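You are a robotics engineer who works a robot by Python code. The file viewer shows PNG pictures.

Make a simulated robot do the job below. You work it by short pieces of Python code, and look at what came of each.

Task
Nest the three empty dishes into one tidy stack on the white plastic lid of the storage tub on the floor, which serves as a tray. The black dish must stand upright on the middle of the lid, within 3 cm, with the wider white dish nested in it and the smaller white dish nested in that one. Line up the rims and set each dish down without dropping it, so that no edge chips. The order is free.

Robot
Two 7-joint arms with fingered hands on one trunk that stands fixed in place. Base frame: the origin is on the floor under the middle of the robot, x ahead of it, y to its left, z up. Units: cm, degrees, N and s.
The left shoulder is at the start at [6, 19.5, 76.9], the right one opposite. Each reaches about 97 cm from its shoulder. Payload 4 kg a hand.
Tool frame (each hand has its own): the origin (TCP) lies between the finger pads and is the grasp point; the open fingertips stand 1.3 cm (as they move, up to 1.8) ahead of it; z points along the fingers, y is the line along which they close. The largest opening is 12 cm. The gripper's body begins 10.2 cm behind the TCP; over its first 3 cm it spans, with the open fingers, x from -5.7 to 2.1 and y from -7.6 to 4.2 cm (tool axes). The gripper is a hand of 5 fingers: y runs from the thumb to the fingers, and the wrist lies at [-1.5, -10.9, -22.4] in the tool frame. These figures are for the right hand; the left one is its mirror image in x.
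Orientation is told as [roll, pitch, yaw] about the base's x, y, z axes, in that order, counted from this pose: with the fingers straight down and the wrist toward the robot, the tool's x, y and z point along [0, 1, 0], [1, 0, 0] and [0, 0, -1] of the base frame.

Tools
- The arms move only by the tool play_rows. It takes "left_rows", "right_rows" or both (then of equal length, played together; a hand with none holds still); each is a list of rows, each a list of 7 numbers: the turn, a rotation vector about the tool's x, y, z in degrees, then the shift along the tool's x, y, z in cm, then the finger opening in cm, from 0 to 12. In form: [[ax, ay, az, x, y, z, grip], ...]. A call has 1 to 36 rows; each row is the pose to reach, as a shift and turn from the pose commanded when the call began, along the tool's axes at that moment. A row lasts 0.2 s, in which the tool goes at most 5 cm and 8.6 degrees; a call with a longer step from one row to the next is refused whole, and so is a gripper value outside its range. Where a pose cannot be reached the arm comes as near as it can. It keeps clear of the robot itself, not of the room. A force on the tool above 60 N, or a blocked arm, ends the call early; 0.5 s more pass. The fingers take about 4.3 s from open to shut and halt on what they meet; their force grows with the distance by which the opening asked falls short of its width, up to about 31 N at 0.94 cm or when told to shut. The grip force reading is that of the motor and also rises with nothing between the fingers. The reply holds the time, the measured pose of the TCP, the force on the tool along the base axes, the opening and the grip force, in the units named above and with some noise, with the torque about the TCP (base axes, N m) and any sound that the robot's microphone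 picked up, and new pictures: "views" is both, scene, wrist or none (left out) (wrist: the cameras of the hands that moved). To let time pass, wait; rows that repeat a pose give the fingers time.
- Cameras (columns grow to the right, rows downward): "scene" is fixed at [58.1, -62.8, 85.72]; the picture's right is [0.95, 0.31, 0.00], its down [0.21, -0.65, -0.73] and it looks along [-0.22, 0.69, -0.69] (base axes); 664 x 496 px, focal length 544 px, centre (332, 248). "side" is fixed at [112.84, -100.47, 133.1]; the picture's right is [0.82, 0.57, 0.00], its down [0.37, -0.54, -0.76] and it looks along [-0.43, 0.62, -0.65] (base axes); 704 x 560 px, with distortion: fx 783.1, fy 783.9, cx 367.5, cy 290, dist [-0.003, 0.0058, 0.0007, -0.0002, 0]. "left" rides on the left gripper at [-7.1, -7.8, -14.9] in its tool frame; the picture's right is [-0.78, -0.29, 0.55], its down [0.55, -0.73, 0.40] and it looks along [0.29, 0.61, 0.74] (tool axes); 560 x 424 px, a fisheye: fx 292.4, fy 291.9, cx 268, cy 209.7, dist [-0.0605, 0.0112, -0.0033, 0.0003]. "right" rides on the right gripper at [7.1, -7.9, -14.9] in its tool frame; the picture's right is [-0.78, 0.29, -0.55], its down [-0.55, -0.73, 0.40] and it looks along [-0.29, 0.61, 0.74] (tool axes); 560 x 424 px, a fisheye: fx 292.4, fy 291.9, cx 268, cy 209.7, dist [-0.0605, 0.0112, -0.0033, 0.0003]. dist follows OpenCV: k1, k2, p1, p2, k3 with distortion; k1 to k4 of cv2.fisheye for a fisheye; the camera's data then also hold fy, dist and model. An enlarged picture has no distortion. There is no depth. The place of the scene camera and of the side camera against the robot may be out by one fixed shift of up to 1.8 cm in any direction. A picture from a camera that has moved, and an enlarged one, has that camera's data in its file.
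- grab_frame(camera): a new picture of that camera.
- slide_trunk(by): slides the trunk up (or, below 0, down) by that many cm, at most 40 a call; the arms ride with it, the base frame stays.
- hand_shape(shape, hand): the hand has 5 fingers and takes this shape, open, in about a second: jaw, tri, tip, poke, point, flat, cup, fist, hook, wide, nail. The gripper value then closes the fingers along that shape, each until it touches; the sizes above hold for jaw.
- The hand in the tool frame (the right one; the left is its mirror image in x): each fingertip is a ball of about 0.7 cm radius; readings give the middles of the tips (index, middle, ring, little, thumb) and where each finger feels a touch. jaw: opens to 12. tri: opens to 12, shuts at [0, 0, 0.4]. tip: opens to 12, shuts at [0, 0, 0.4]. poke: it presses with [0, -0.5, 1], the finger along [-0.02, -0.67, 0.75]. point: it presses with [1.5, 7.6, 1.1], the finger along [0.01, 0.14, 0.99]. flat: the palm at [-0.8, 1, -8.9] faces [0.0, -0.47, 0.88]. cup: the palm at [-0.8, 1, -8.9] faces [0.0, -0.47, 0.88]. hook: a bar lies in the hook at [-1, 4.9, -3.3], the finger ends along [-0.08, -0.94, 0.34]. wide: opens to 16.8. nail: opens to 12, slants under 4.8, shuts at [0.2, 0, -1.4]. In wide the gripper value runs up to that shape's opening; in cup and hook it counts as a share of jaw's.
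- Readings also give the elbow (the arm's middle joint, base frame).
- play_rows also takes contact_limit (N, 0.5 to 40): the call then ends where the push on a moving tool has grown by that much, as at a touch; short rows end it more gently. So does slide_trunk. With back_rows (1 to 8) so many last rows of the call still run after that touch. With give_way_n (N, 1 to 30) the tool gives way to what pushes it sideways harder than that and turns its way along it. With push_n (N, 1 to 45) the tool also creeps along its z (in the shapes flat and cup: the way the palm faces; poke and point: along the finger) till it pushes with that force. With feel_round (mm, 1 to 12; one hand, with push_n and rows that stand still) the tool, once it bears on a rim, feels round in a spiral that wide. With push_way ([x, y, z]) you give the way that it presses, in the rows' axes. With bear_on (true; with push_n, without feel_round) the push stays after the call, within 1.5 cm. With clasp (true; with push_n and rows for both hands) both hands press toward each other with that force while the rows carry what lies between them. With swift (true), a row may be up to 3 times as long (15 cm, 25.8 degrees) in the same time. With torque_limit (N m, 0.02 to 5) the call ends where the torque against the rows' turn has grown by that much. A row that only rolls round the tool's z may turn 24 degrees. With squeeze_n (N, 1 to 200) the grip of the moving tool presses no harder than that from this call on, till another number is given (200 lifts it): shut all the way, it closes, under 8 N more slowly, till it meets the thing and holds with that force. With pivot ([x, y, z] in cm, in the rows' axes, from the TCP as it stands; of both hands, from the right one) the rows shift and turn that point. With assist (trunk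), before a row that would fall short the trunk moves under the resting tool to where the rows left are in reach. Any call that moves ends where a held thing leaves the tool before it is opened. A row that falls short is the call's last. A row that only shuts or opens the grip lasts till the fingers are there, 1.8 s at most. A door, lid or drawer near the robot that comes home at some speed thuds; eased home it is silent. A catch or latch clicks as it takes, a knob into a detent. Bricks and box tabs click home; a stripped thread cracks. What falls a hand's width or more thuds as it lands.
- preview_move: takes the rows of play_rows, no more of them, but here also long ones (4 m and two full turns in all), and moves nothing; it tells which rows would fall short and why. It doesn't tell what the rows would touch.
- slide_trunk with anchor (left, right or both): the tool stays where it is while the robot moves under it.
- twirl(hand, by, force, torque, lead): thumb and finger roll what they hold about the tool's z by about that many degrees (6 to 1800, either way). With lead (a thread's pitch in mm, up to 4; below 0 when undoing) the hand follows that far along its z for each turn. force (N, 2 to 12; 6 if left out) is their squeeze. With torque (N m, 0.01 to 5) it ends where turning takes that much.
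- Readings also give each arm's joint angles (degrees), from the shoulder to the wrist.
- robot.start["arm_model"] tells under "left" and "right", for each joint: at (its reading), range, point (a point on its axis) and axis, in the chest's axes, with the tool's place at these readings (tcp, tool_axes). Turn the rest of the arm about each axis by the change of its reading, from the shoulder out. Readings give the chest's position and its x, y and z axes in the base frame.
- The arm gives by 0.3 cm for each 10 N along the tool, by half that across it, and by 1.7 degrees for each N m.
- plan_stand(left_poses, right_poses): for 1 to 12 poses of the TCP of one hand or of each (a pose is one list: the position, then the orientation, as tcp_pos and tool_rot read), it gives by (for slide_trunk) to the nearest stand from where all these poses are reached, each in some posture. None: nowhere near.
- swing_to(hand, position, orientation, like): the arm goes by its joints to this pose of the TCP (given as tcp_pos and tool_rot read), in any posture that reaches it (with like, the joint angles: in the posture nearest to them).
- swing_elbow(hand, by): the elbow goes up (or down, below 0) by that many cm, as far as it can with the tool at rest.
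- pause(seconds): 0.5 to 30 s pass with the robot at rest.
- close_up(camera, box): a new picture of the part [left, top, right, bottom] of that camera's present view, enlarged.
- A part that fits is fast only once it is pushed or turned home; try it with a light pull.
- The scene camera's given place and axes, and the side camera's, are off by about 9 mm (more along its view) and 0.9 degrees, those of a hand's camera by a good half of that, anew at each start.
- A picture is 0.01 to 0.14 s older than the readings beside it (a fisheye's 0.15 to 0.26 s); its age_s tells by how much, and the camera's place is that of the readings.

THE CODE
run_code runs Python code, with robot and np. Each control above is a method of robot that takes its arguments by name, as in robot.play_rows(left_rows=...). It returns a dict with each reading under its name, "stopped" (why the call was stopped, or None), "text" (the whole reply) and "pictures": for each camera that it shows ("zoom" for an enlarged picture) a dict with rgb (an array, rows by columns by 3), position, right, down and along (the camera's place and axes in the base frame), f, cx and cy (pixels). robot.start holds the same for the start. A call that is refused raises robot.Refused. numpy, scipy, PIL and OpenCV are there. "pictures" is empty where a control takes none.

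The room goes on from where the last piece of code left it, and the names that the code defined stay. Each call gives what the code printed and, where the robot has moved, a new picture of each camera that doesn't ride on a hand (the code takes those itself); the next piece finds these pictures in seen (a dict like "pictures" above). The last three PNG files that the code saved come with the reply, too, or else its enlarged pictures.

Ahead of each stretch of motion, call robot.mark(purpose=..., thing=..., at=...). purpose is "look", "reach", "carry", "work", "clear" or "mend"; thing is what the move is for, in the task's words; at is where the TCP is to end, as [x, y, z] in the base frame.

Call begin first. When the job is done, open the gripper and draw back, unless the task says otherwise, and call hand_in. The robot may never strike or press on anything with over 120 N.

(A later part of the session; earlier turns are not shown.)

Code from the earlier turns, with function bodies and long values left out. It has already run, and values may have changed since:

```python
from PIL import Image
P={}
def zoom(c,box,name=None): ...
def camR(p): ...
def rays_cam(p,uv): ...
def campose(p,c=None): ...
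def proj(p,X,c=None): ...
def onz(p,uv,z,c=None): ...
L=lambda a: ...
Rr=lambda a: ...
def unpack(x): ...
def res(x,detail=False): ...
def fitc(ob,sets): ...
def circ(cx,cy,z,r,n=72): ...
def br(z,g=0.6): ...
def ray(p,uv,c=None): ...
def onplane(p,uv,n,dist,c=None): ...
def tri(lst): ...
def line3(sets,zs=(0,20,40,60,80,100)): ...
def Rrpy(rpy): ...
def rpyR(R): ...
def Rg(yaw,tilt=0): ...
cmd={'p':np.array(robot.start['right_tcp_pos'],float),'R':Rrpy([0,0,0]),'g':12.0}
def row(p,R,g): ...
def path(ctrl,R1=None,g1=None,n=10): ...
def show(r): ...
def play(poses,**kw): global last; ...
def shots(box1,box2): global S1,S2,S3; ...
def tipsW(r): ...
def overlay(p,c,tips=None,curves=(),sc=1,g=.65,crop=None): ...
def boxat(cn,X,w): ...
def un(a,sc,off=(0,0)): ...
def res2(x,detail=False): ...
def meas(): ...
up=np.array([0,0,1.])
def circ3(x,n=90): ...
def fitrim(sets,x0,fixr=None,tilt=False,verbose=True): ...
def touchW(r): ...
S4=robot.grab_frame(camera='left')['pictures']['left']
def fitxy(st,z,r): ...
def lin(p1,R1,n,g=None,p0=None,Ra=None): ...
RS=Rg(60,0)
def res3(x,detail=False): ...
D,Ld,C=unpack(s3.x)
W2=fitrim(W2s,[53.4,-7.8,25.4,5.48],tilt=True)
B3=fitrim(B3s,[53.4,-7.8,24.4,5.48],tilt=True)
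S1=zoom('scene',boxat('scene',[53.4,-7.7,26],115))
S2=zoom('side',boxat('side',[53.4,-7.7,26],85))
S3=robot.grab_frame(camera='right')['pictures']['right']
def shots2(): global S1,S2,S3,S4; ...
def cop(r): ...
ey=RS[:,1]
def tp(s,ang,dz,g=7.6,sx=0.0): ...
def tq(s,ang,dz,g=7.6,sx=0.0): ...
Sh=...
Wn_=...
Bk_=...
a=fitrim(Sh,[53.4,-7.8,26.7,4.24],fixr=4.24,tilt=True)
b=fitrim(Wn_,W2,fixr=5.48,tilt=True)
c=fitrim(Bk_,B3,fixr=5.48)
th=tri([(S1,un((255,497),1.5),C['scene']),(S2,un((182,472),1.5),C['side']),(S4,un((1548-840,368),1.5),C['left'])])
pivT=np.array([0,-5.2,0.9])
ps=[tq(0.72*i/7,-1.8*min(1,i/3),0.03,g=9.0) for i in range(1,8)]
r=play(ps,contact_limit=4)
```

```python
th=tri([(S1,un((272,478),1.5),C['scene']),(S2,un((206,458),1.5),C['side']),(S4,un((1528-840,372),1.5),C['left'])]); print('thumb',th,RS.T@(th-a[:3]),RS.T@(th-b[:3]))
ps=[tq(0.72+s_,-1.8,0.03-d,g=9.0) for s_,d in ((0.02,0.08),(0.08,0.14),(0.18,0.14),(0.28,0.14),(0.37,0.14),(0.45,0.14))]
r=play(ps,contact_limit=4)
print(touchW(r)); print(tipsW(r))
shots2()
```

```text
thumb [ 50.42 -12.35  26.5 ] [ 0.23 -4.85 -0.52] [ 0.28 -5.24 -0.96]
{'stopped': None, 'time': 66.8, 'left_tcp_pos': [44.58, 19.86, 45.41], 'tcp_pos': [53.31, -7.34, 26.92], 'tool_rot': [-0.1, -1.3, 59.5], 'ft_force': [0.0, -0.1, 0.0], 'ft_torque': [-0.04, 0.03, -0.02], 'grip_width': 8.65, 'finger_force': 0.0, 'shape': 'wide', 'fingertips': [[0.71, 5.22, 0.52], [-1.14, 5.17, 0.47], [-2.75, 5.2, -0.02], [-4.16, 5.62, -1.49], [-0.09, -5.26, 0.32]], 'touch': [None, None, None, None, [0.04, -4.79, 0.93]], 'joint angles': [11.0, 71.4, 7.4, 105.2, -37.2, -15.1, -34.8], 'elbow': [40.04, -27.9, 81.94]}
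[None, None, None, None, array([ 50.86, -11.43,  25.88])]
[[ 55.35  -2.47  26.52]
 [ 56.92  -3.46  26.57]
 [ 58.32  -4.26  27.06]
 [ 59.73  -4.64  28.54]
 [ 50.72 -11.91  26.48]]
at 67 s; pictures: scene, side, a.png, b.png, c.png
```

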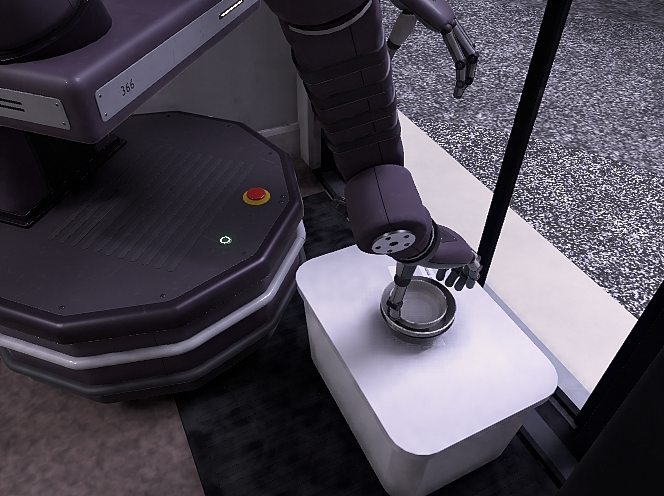

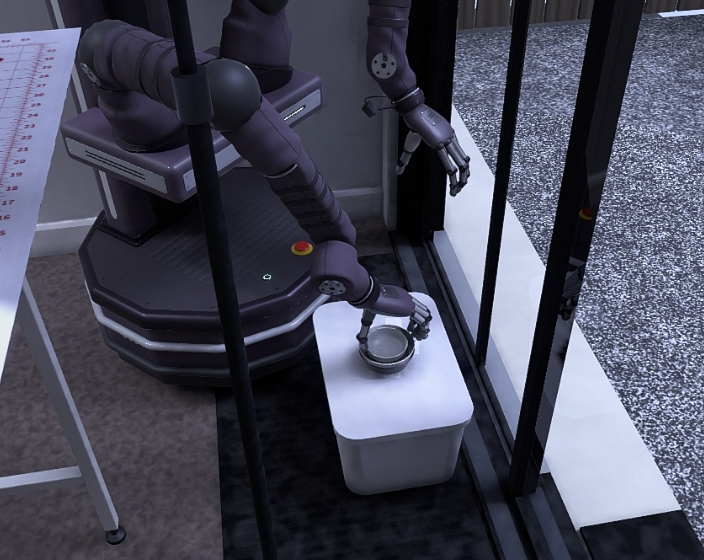

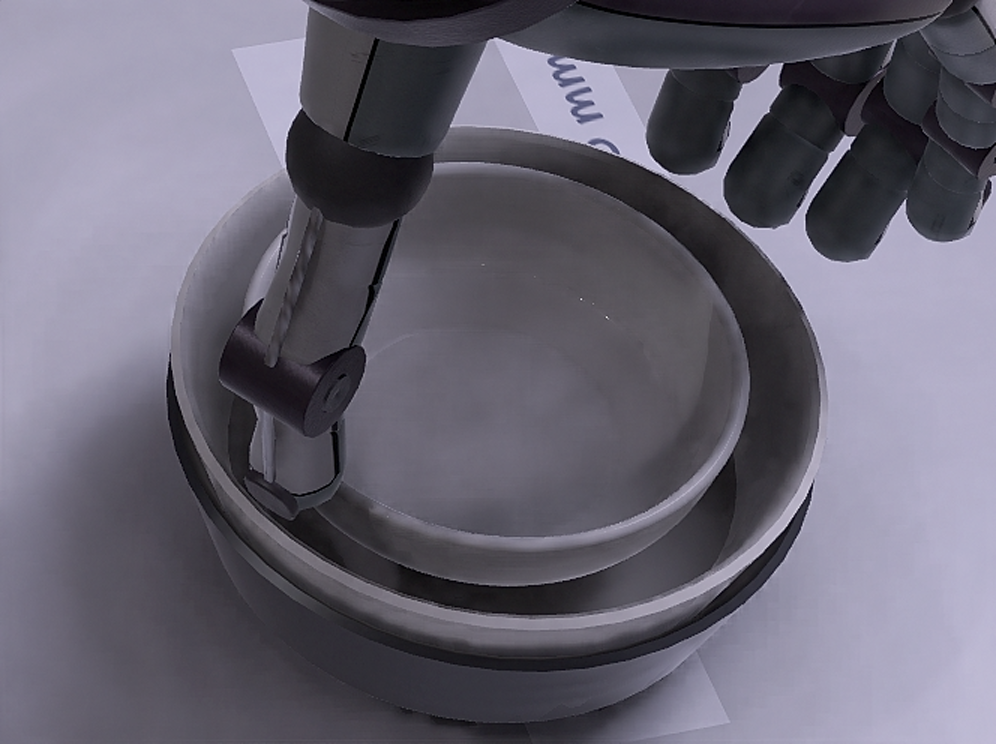

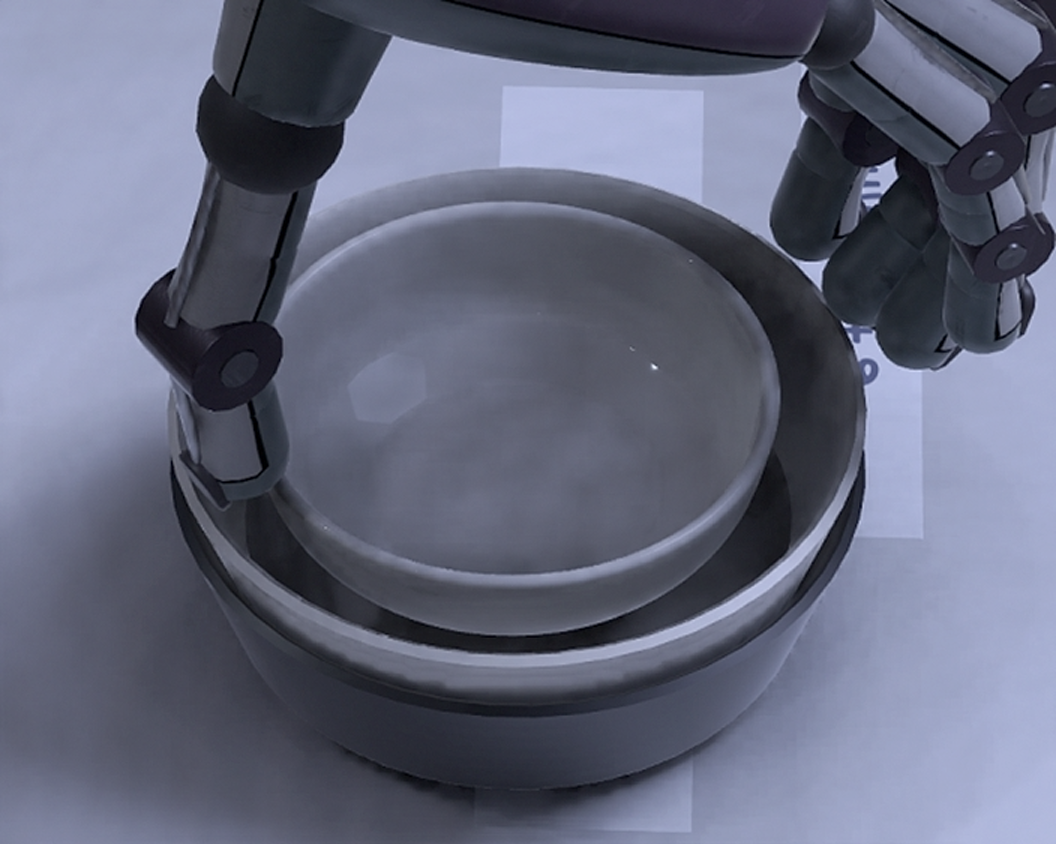

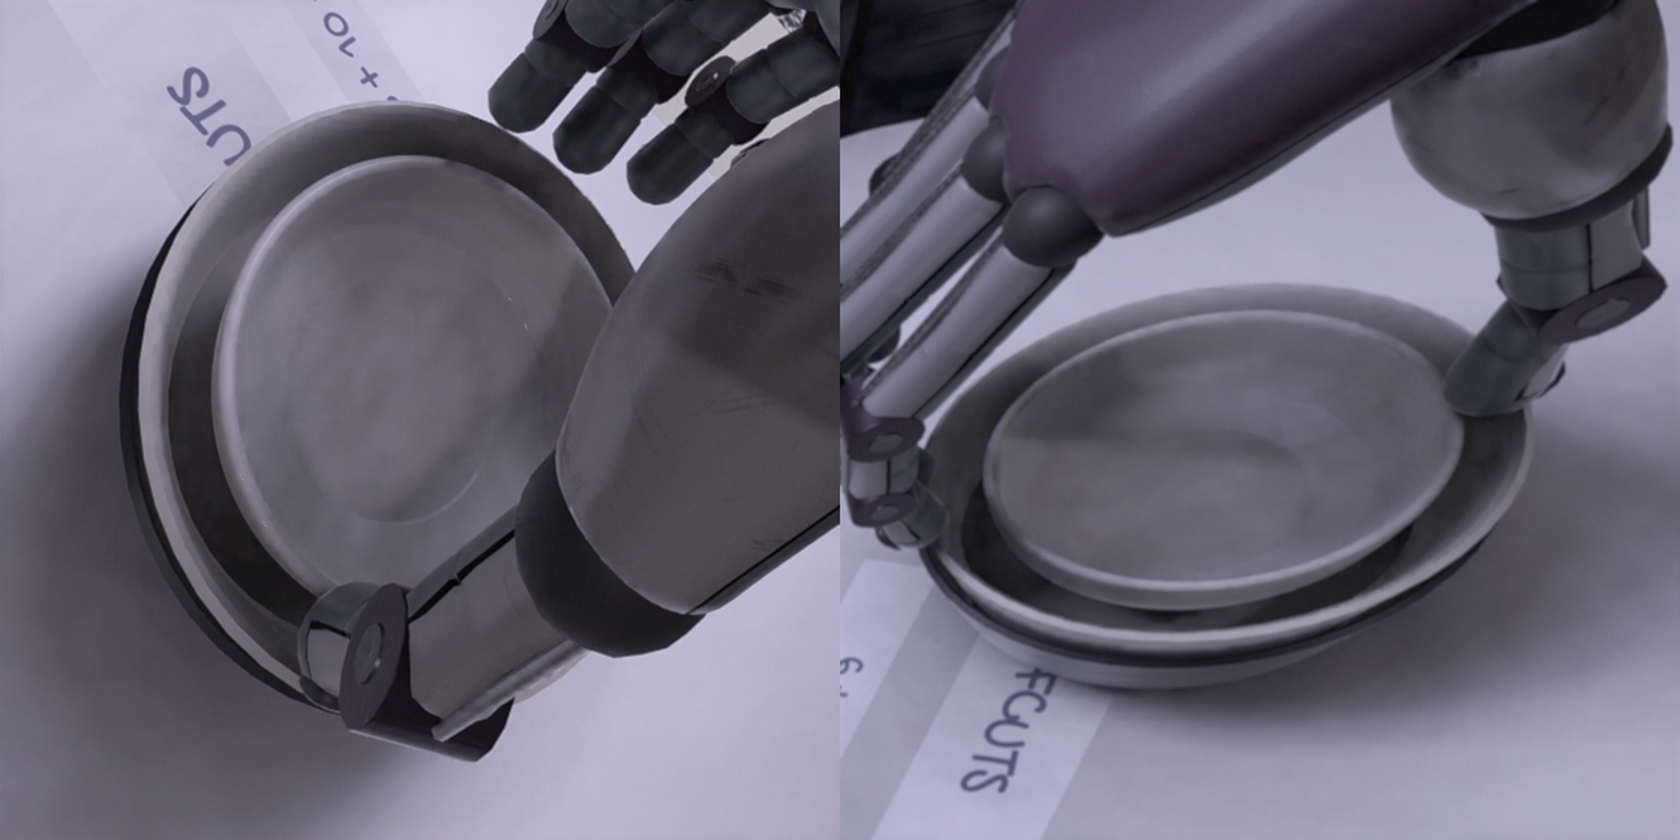

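```python
p0=cmd['p'].copy(); pe=np.array([50.5,-11.0,43.0])
robot.mark(purpose='clear',thing='stack of dishes',at=[float(v) for v in pe])
ps=path([p0+7*up-1.0*ey,pe],RS,12.0,n=11)
ps=[(p,R,9.0 if i<2 else g) for i,(p,R,g) in enumerate(ps)]
r=play(ps)
print([l for l in r['text'].split('\n') if not l.startswith(('left','right'))])
S1=zoom('scene',boxat('scene',[53.4,-7.7,25],115)); S2=zoom('side',boxat('side',[53.4,-7.7,25],85))
f3=robot.grab_frame(camera='right')['pictures']['right']; u=proj(f3,[[53.3,-7.9,25.5]],C['right'])[0]; S3=zoom('right',[int(u[0]-62),int(u[1]-62),int(u[0]+62),min(424,int(u[1]+62))])
u=proj(P['left'],[[53.4,-7.7,25]],C['left'])[0]; S4=zoom('left',[int(u[0]-38),int(u[1]-38),int(u[0]+38),int(u[1]+38)])
cv=[circ3([53.28,-7.95,25.98,4.24],40),circ3(b,40)]
overlay(S1,C['scene'],None,cv,1.5,g=.9).save('a.png');overlay(S2,C['side'],None,cv,1.5,g=.9).save('b.png')
Image.fromarray(np.hstack([br(S3,.9),br(S4,.9)])).resize((1680,840),Image.BICUBIC).save('c.png')
print('black from lid centre',np.linalg.norm(c[:2]-Ld[:2]))
```

```text
{'stopped': None, 'time': 69.5, 'left_tcp_pos': [44.59, 19.85, 45.41], 'tcp_pos': [50.6, -11.0, 42.88], 'tool_rot': [-0.2, 0.4, 60.0], 'ft_force': [0.2, 0.4, -0.7], 'ft_torque': [0.0, -0.01, 0.02], 'grip_width': 11.83, 'finger_force': 0.1, 'shape': 'wide', 'fingertips': [[0.55, 6.66, 0.51], [-1.14, 6.75, 0.48], [-2.84, 6.84, 0.01], [-4.33, 6.53, -1.57], [-0.05, -6.56, 0.24]], 'joint angles': [13.3, 45.1, 14.1, 124.4, -36.1, -5.7, -31.2], 'elbow': [32.9, -32.32, 96.14]}
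['time: 69.5', 'trunk travel left (down, up): [-19.1, 39.9]', 'chest position: [-1.24, -0.01, 77.2]', 'chest axes: [[0.9999, 0.0, 0.015], [0.0, 1.0, 0.0], [-0.015, 0.0, 0.9999]]']
black from lid centre 0.37968565375270785
at 70 s; pictures: scene, side, a.png, b.png, c.png
```

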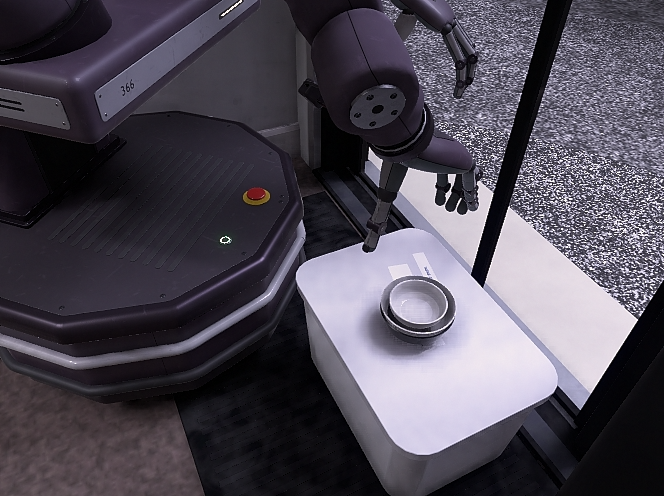

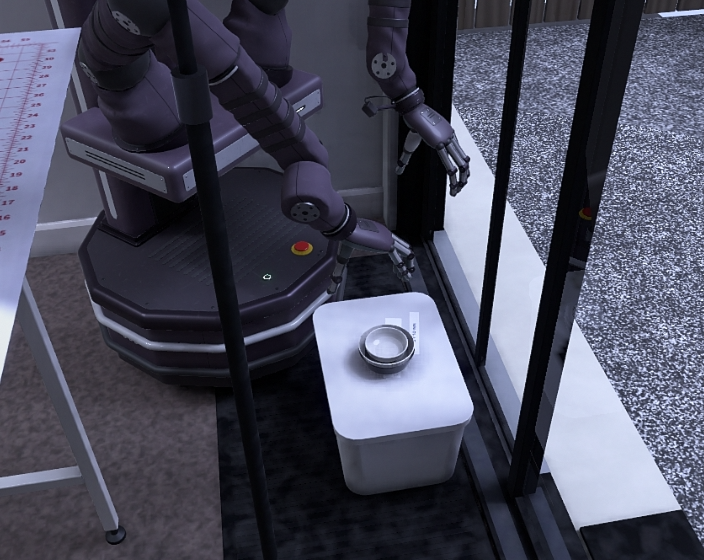

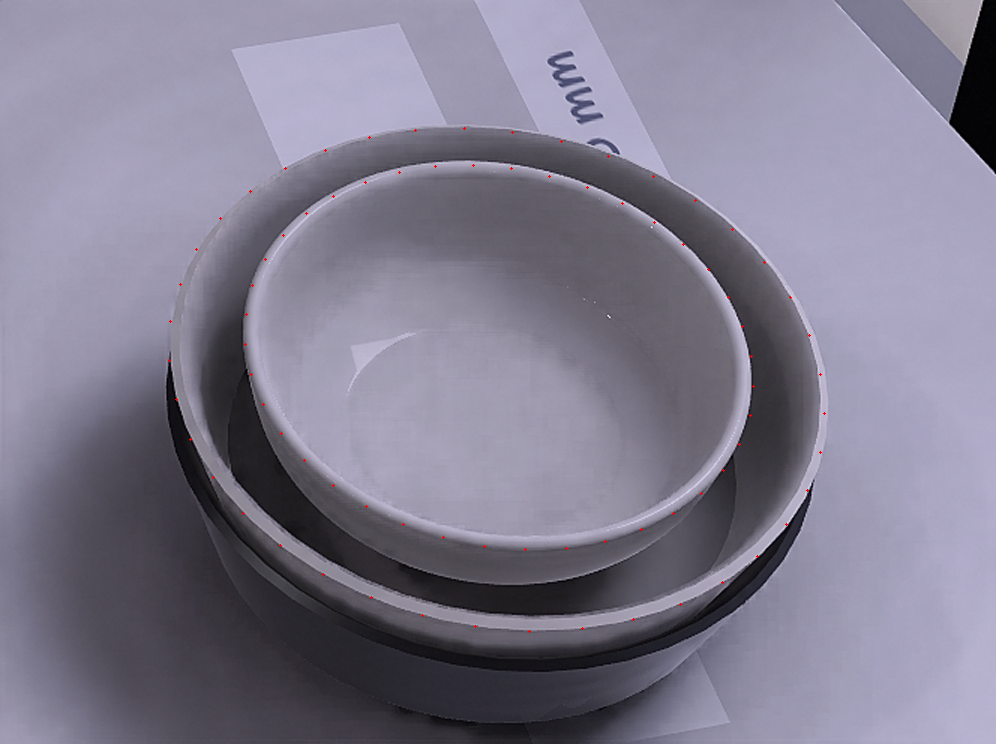

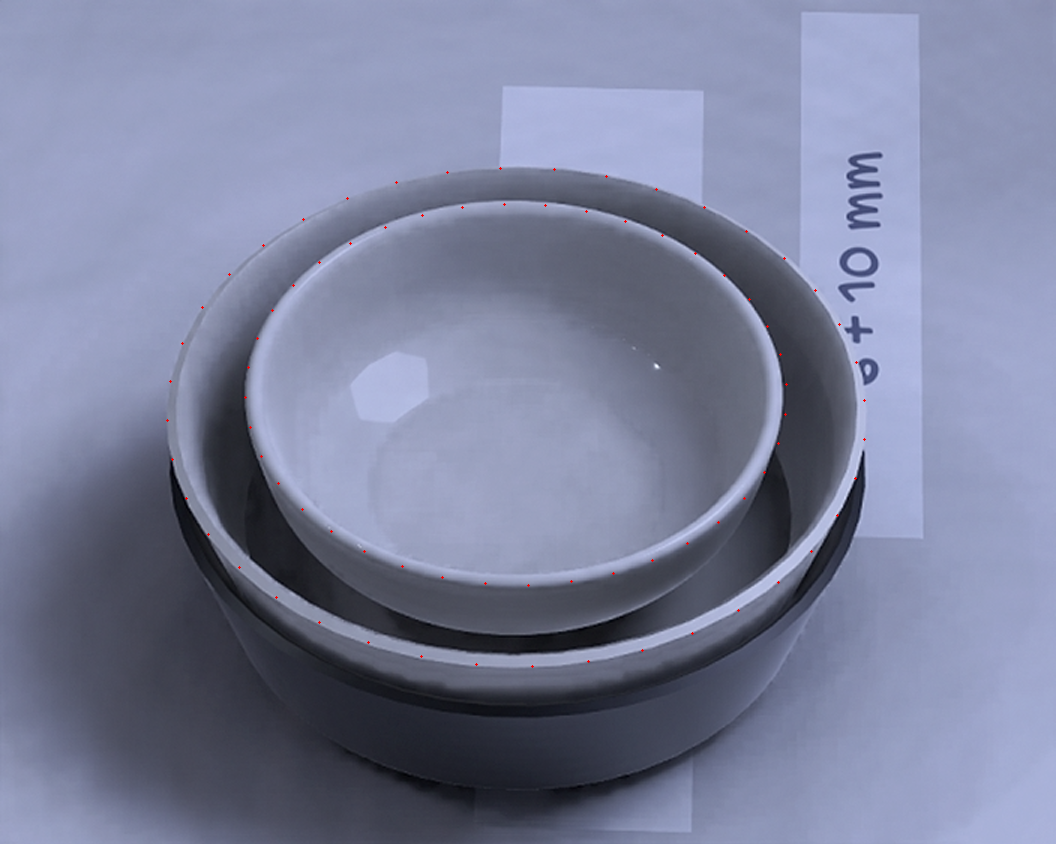

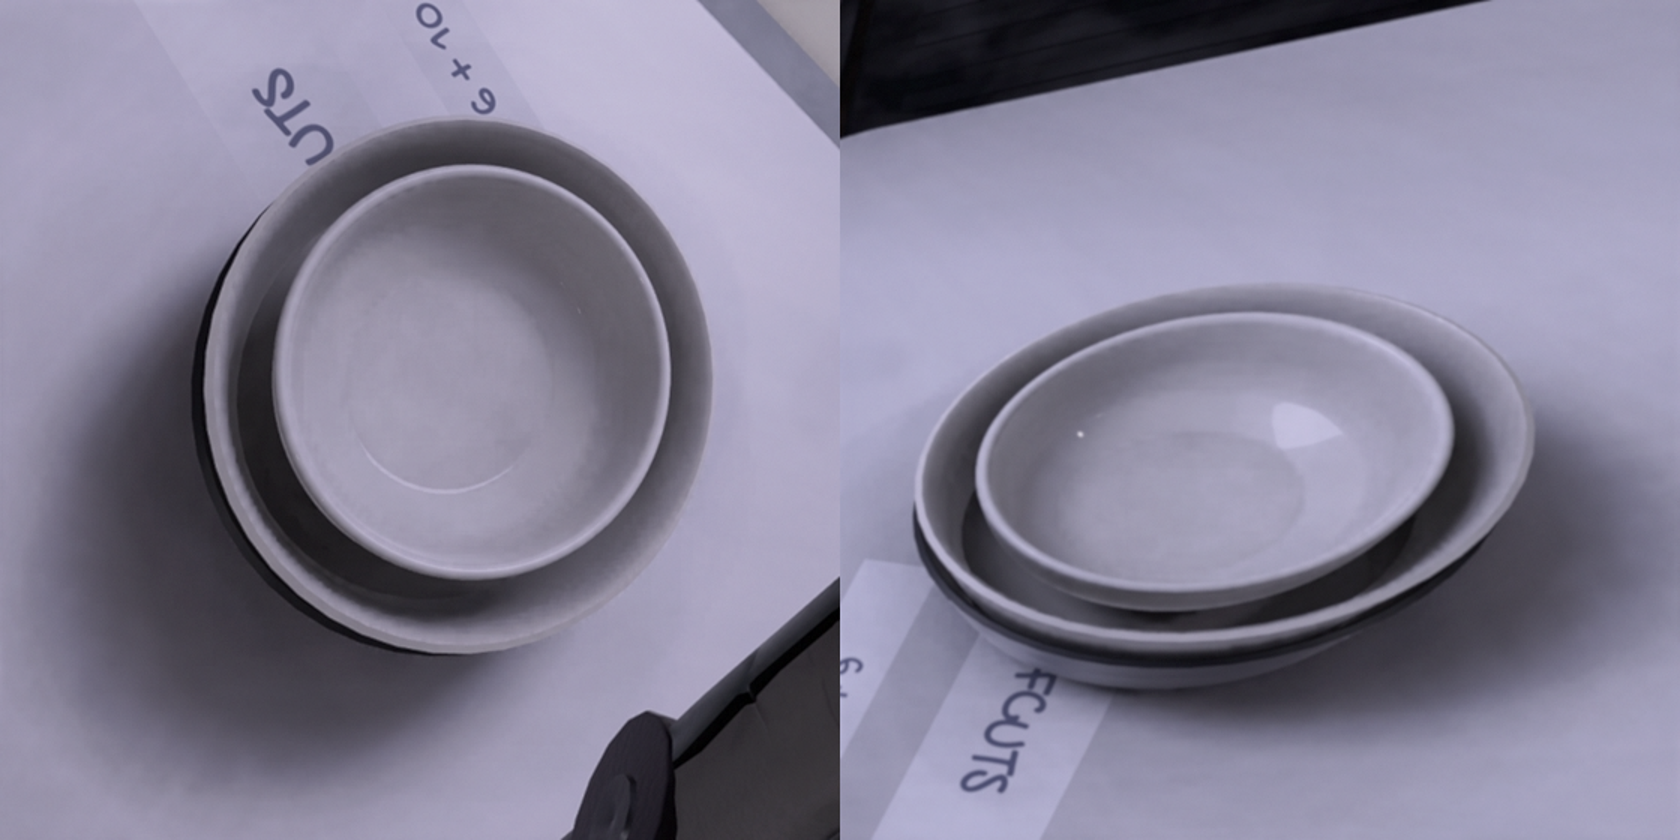

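Request:
hand_in()

```text
Handed in.
```

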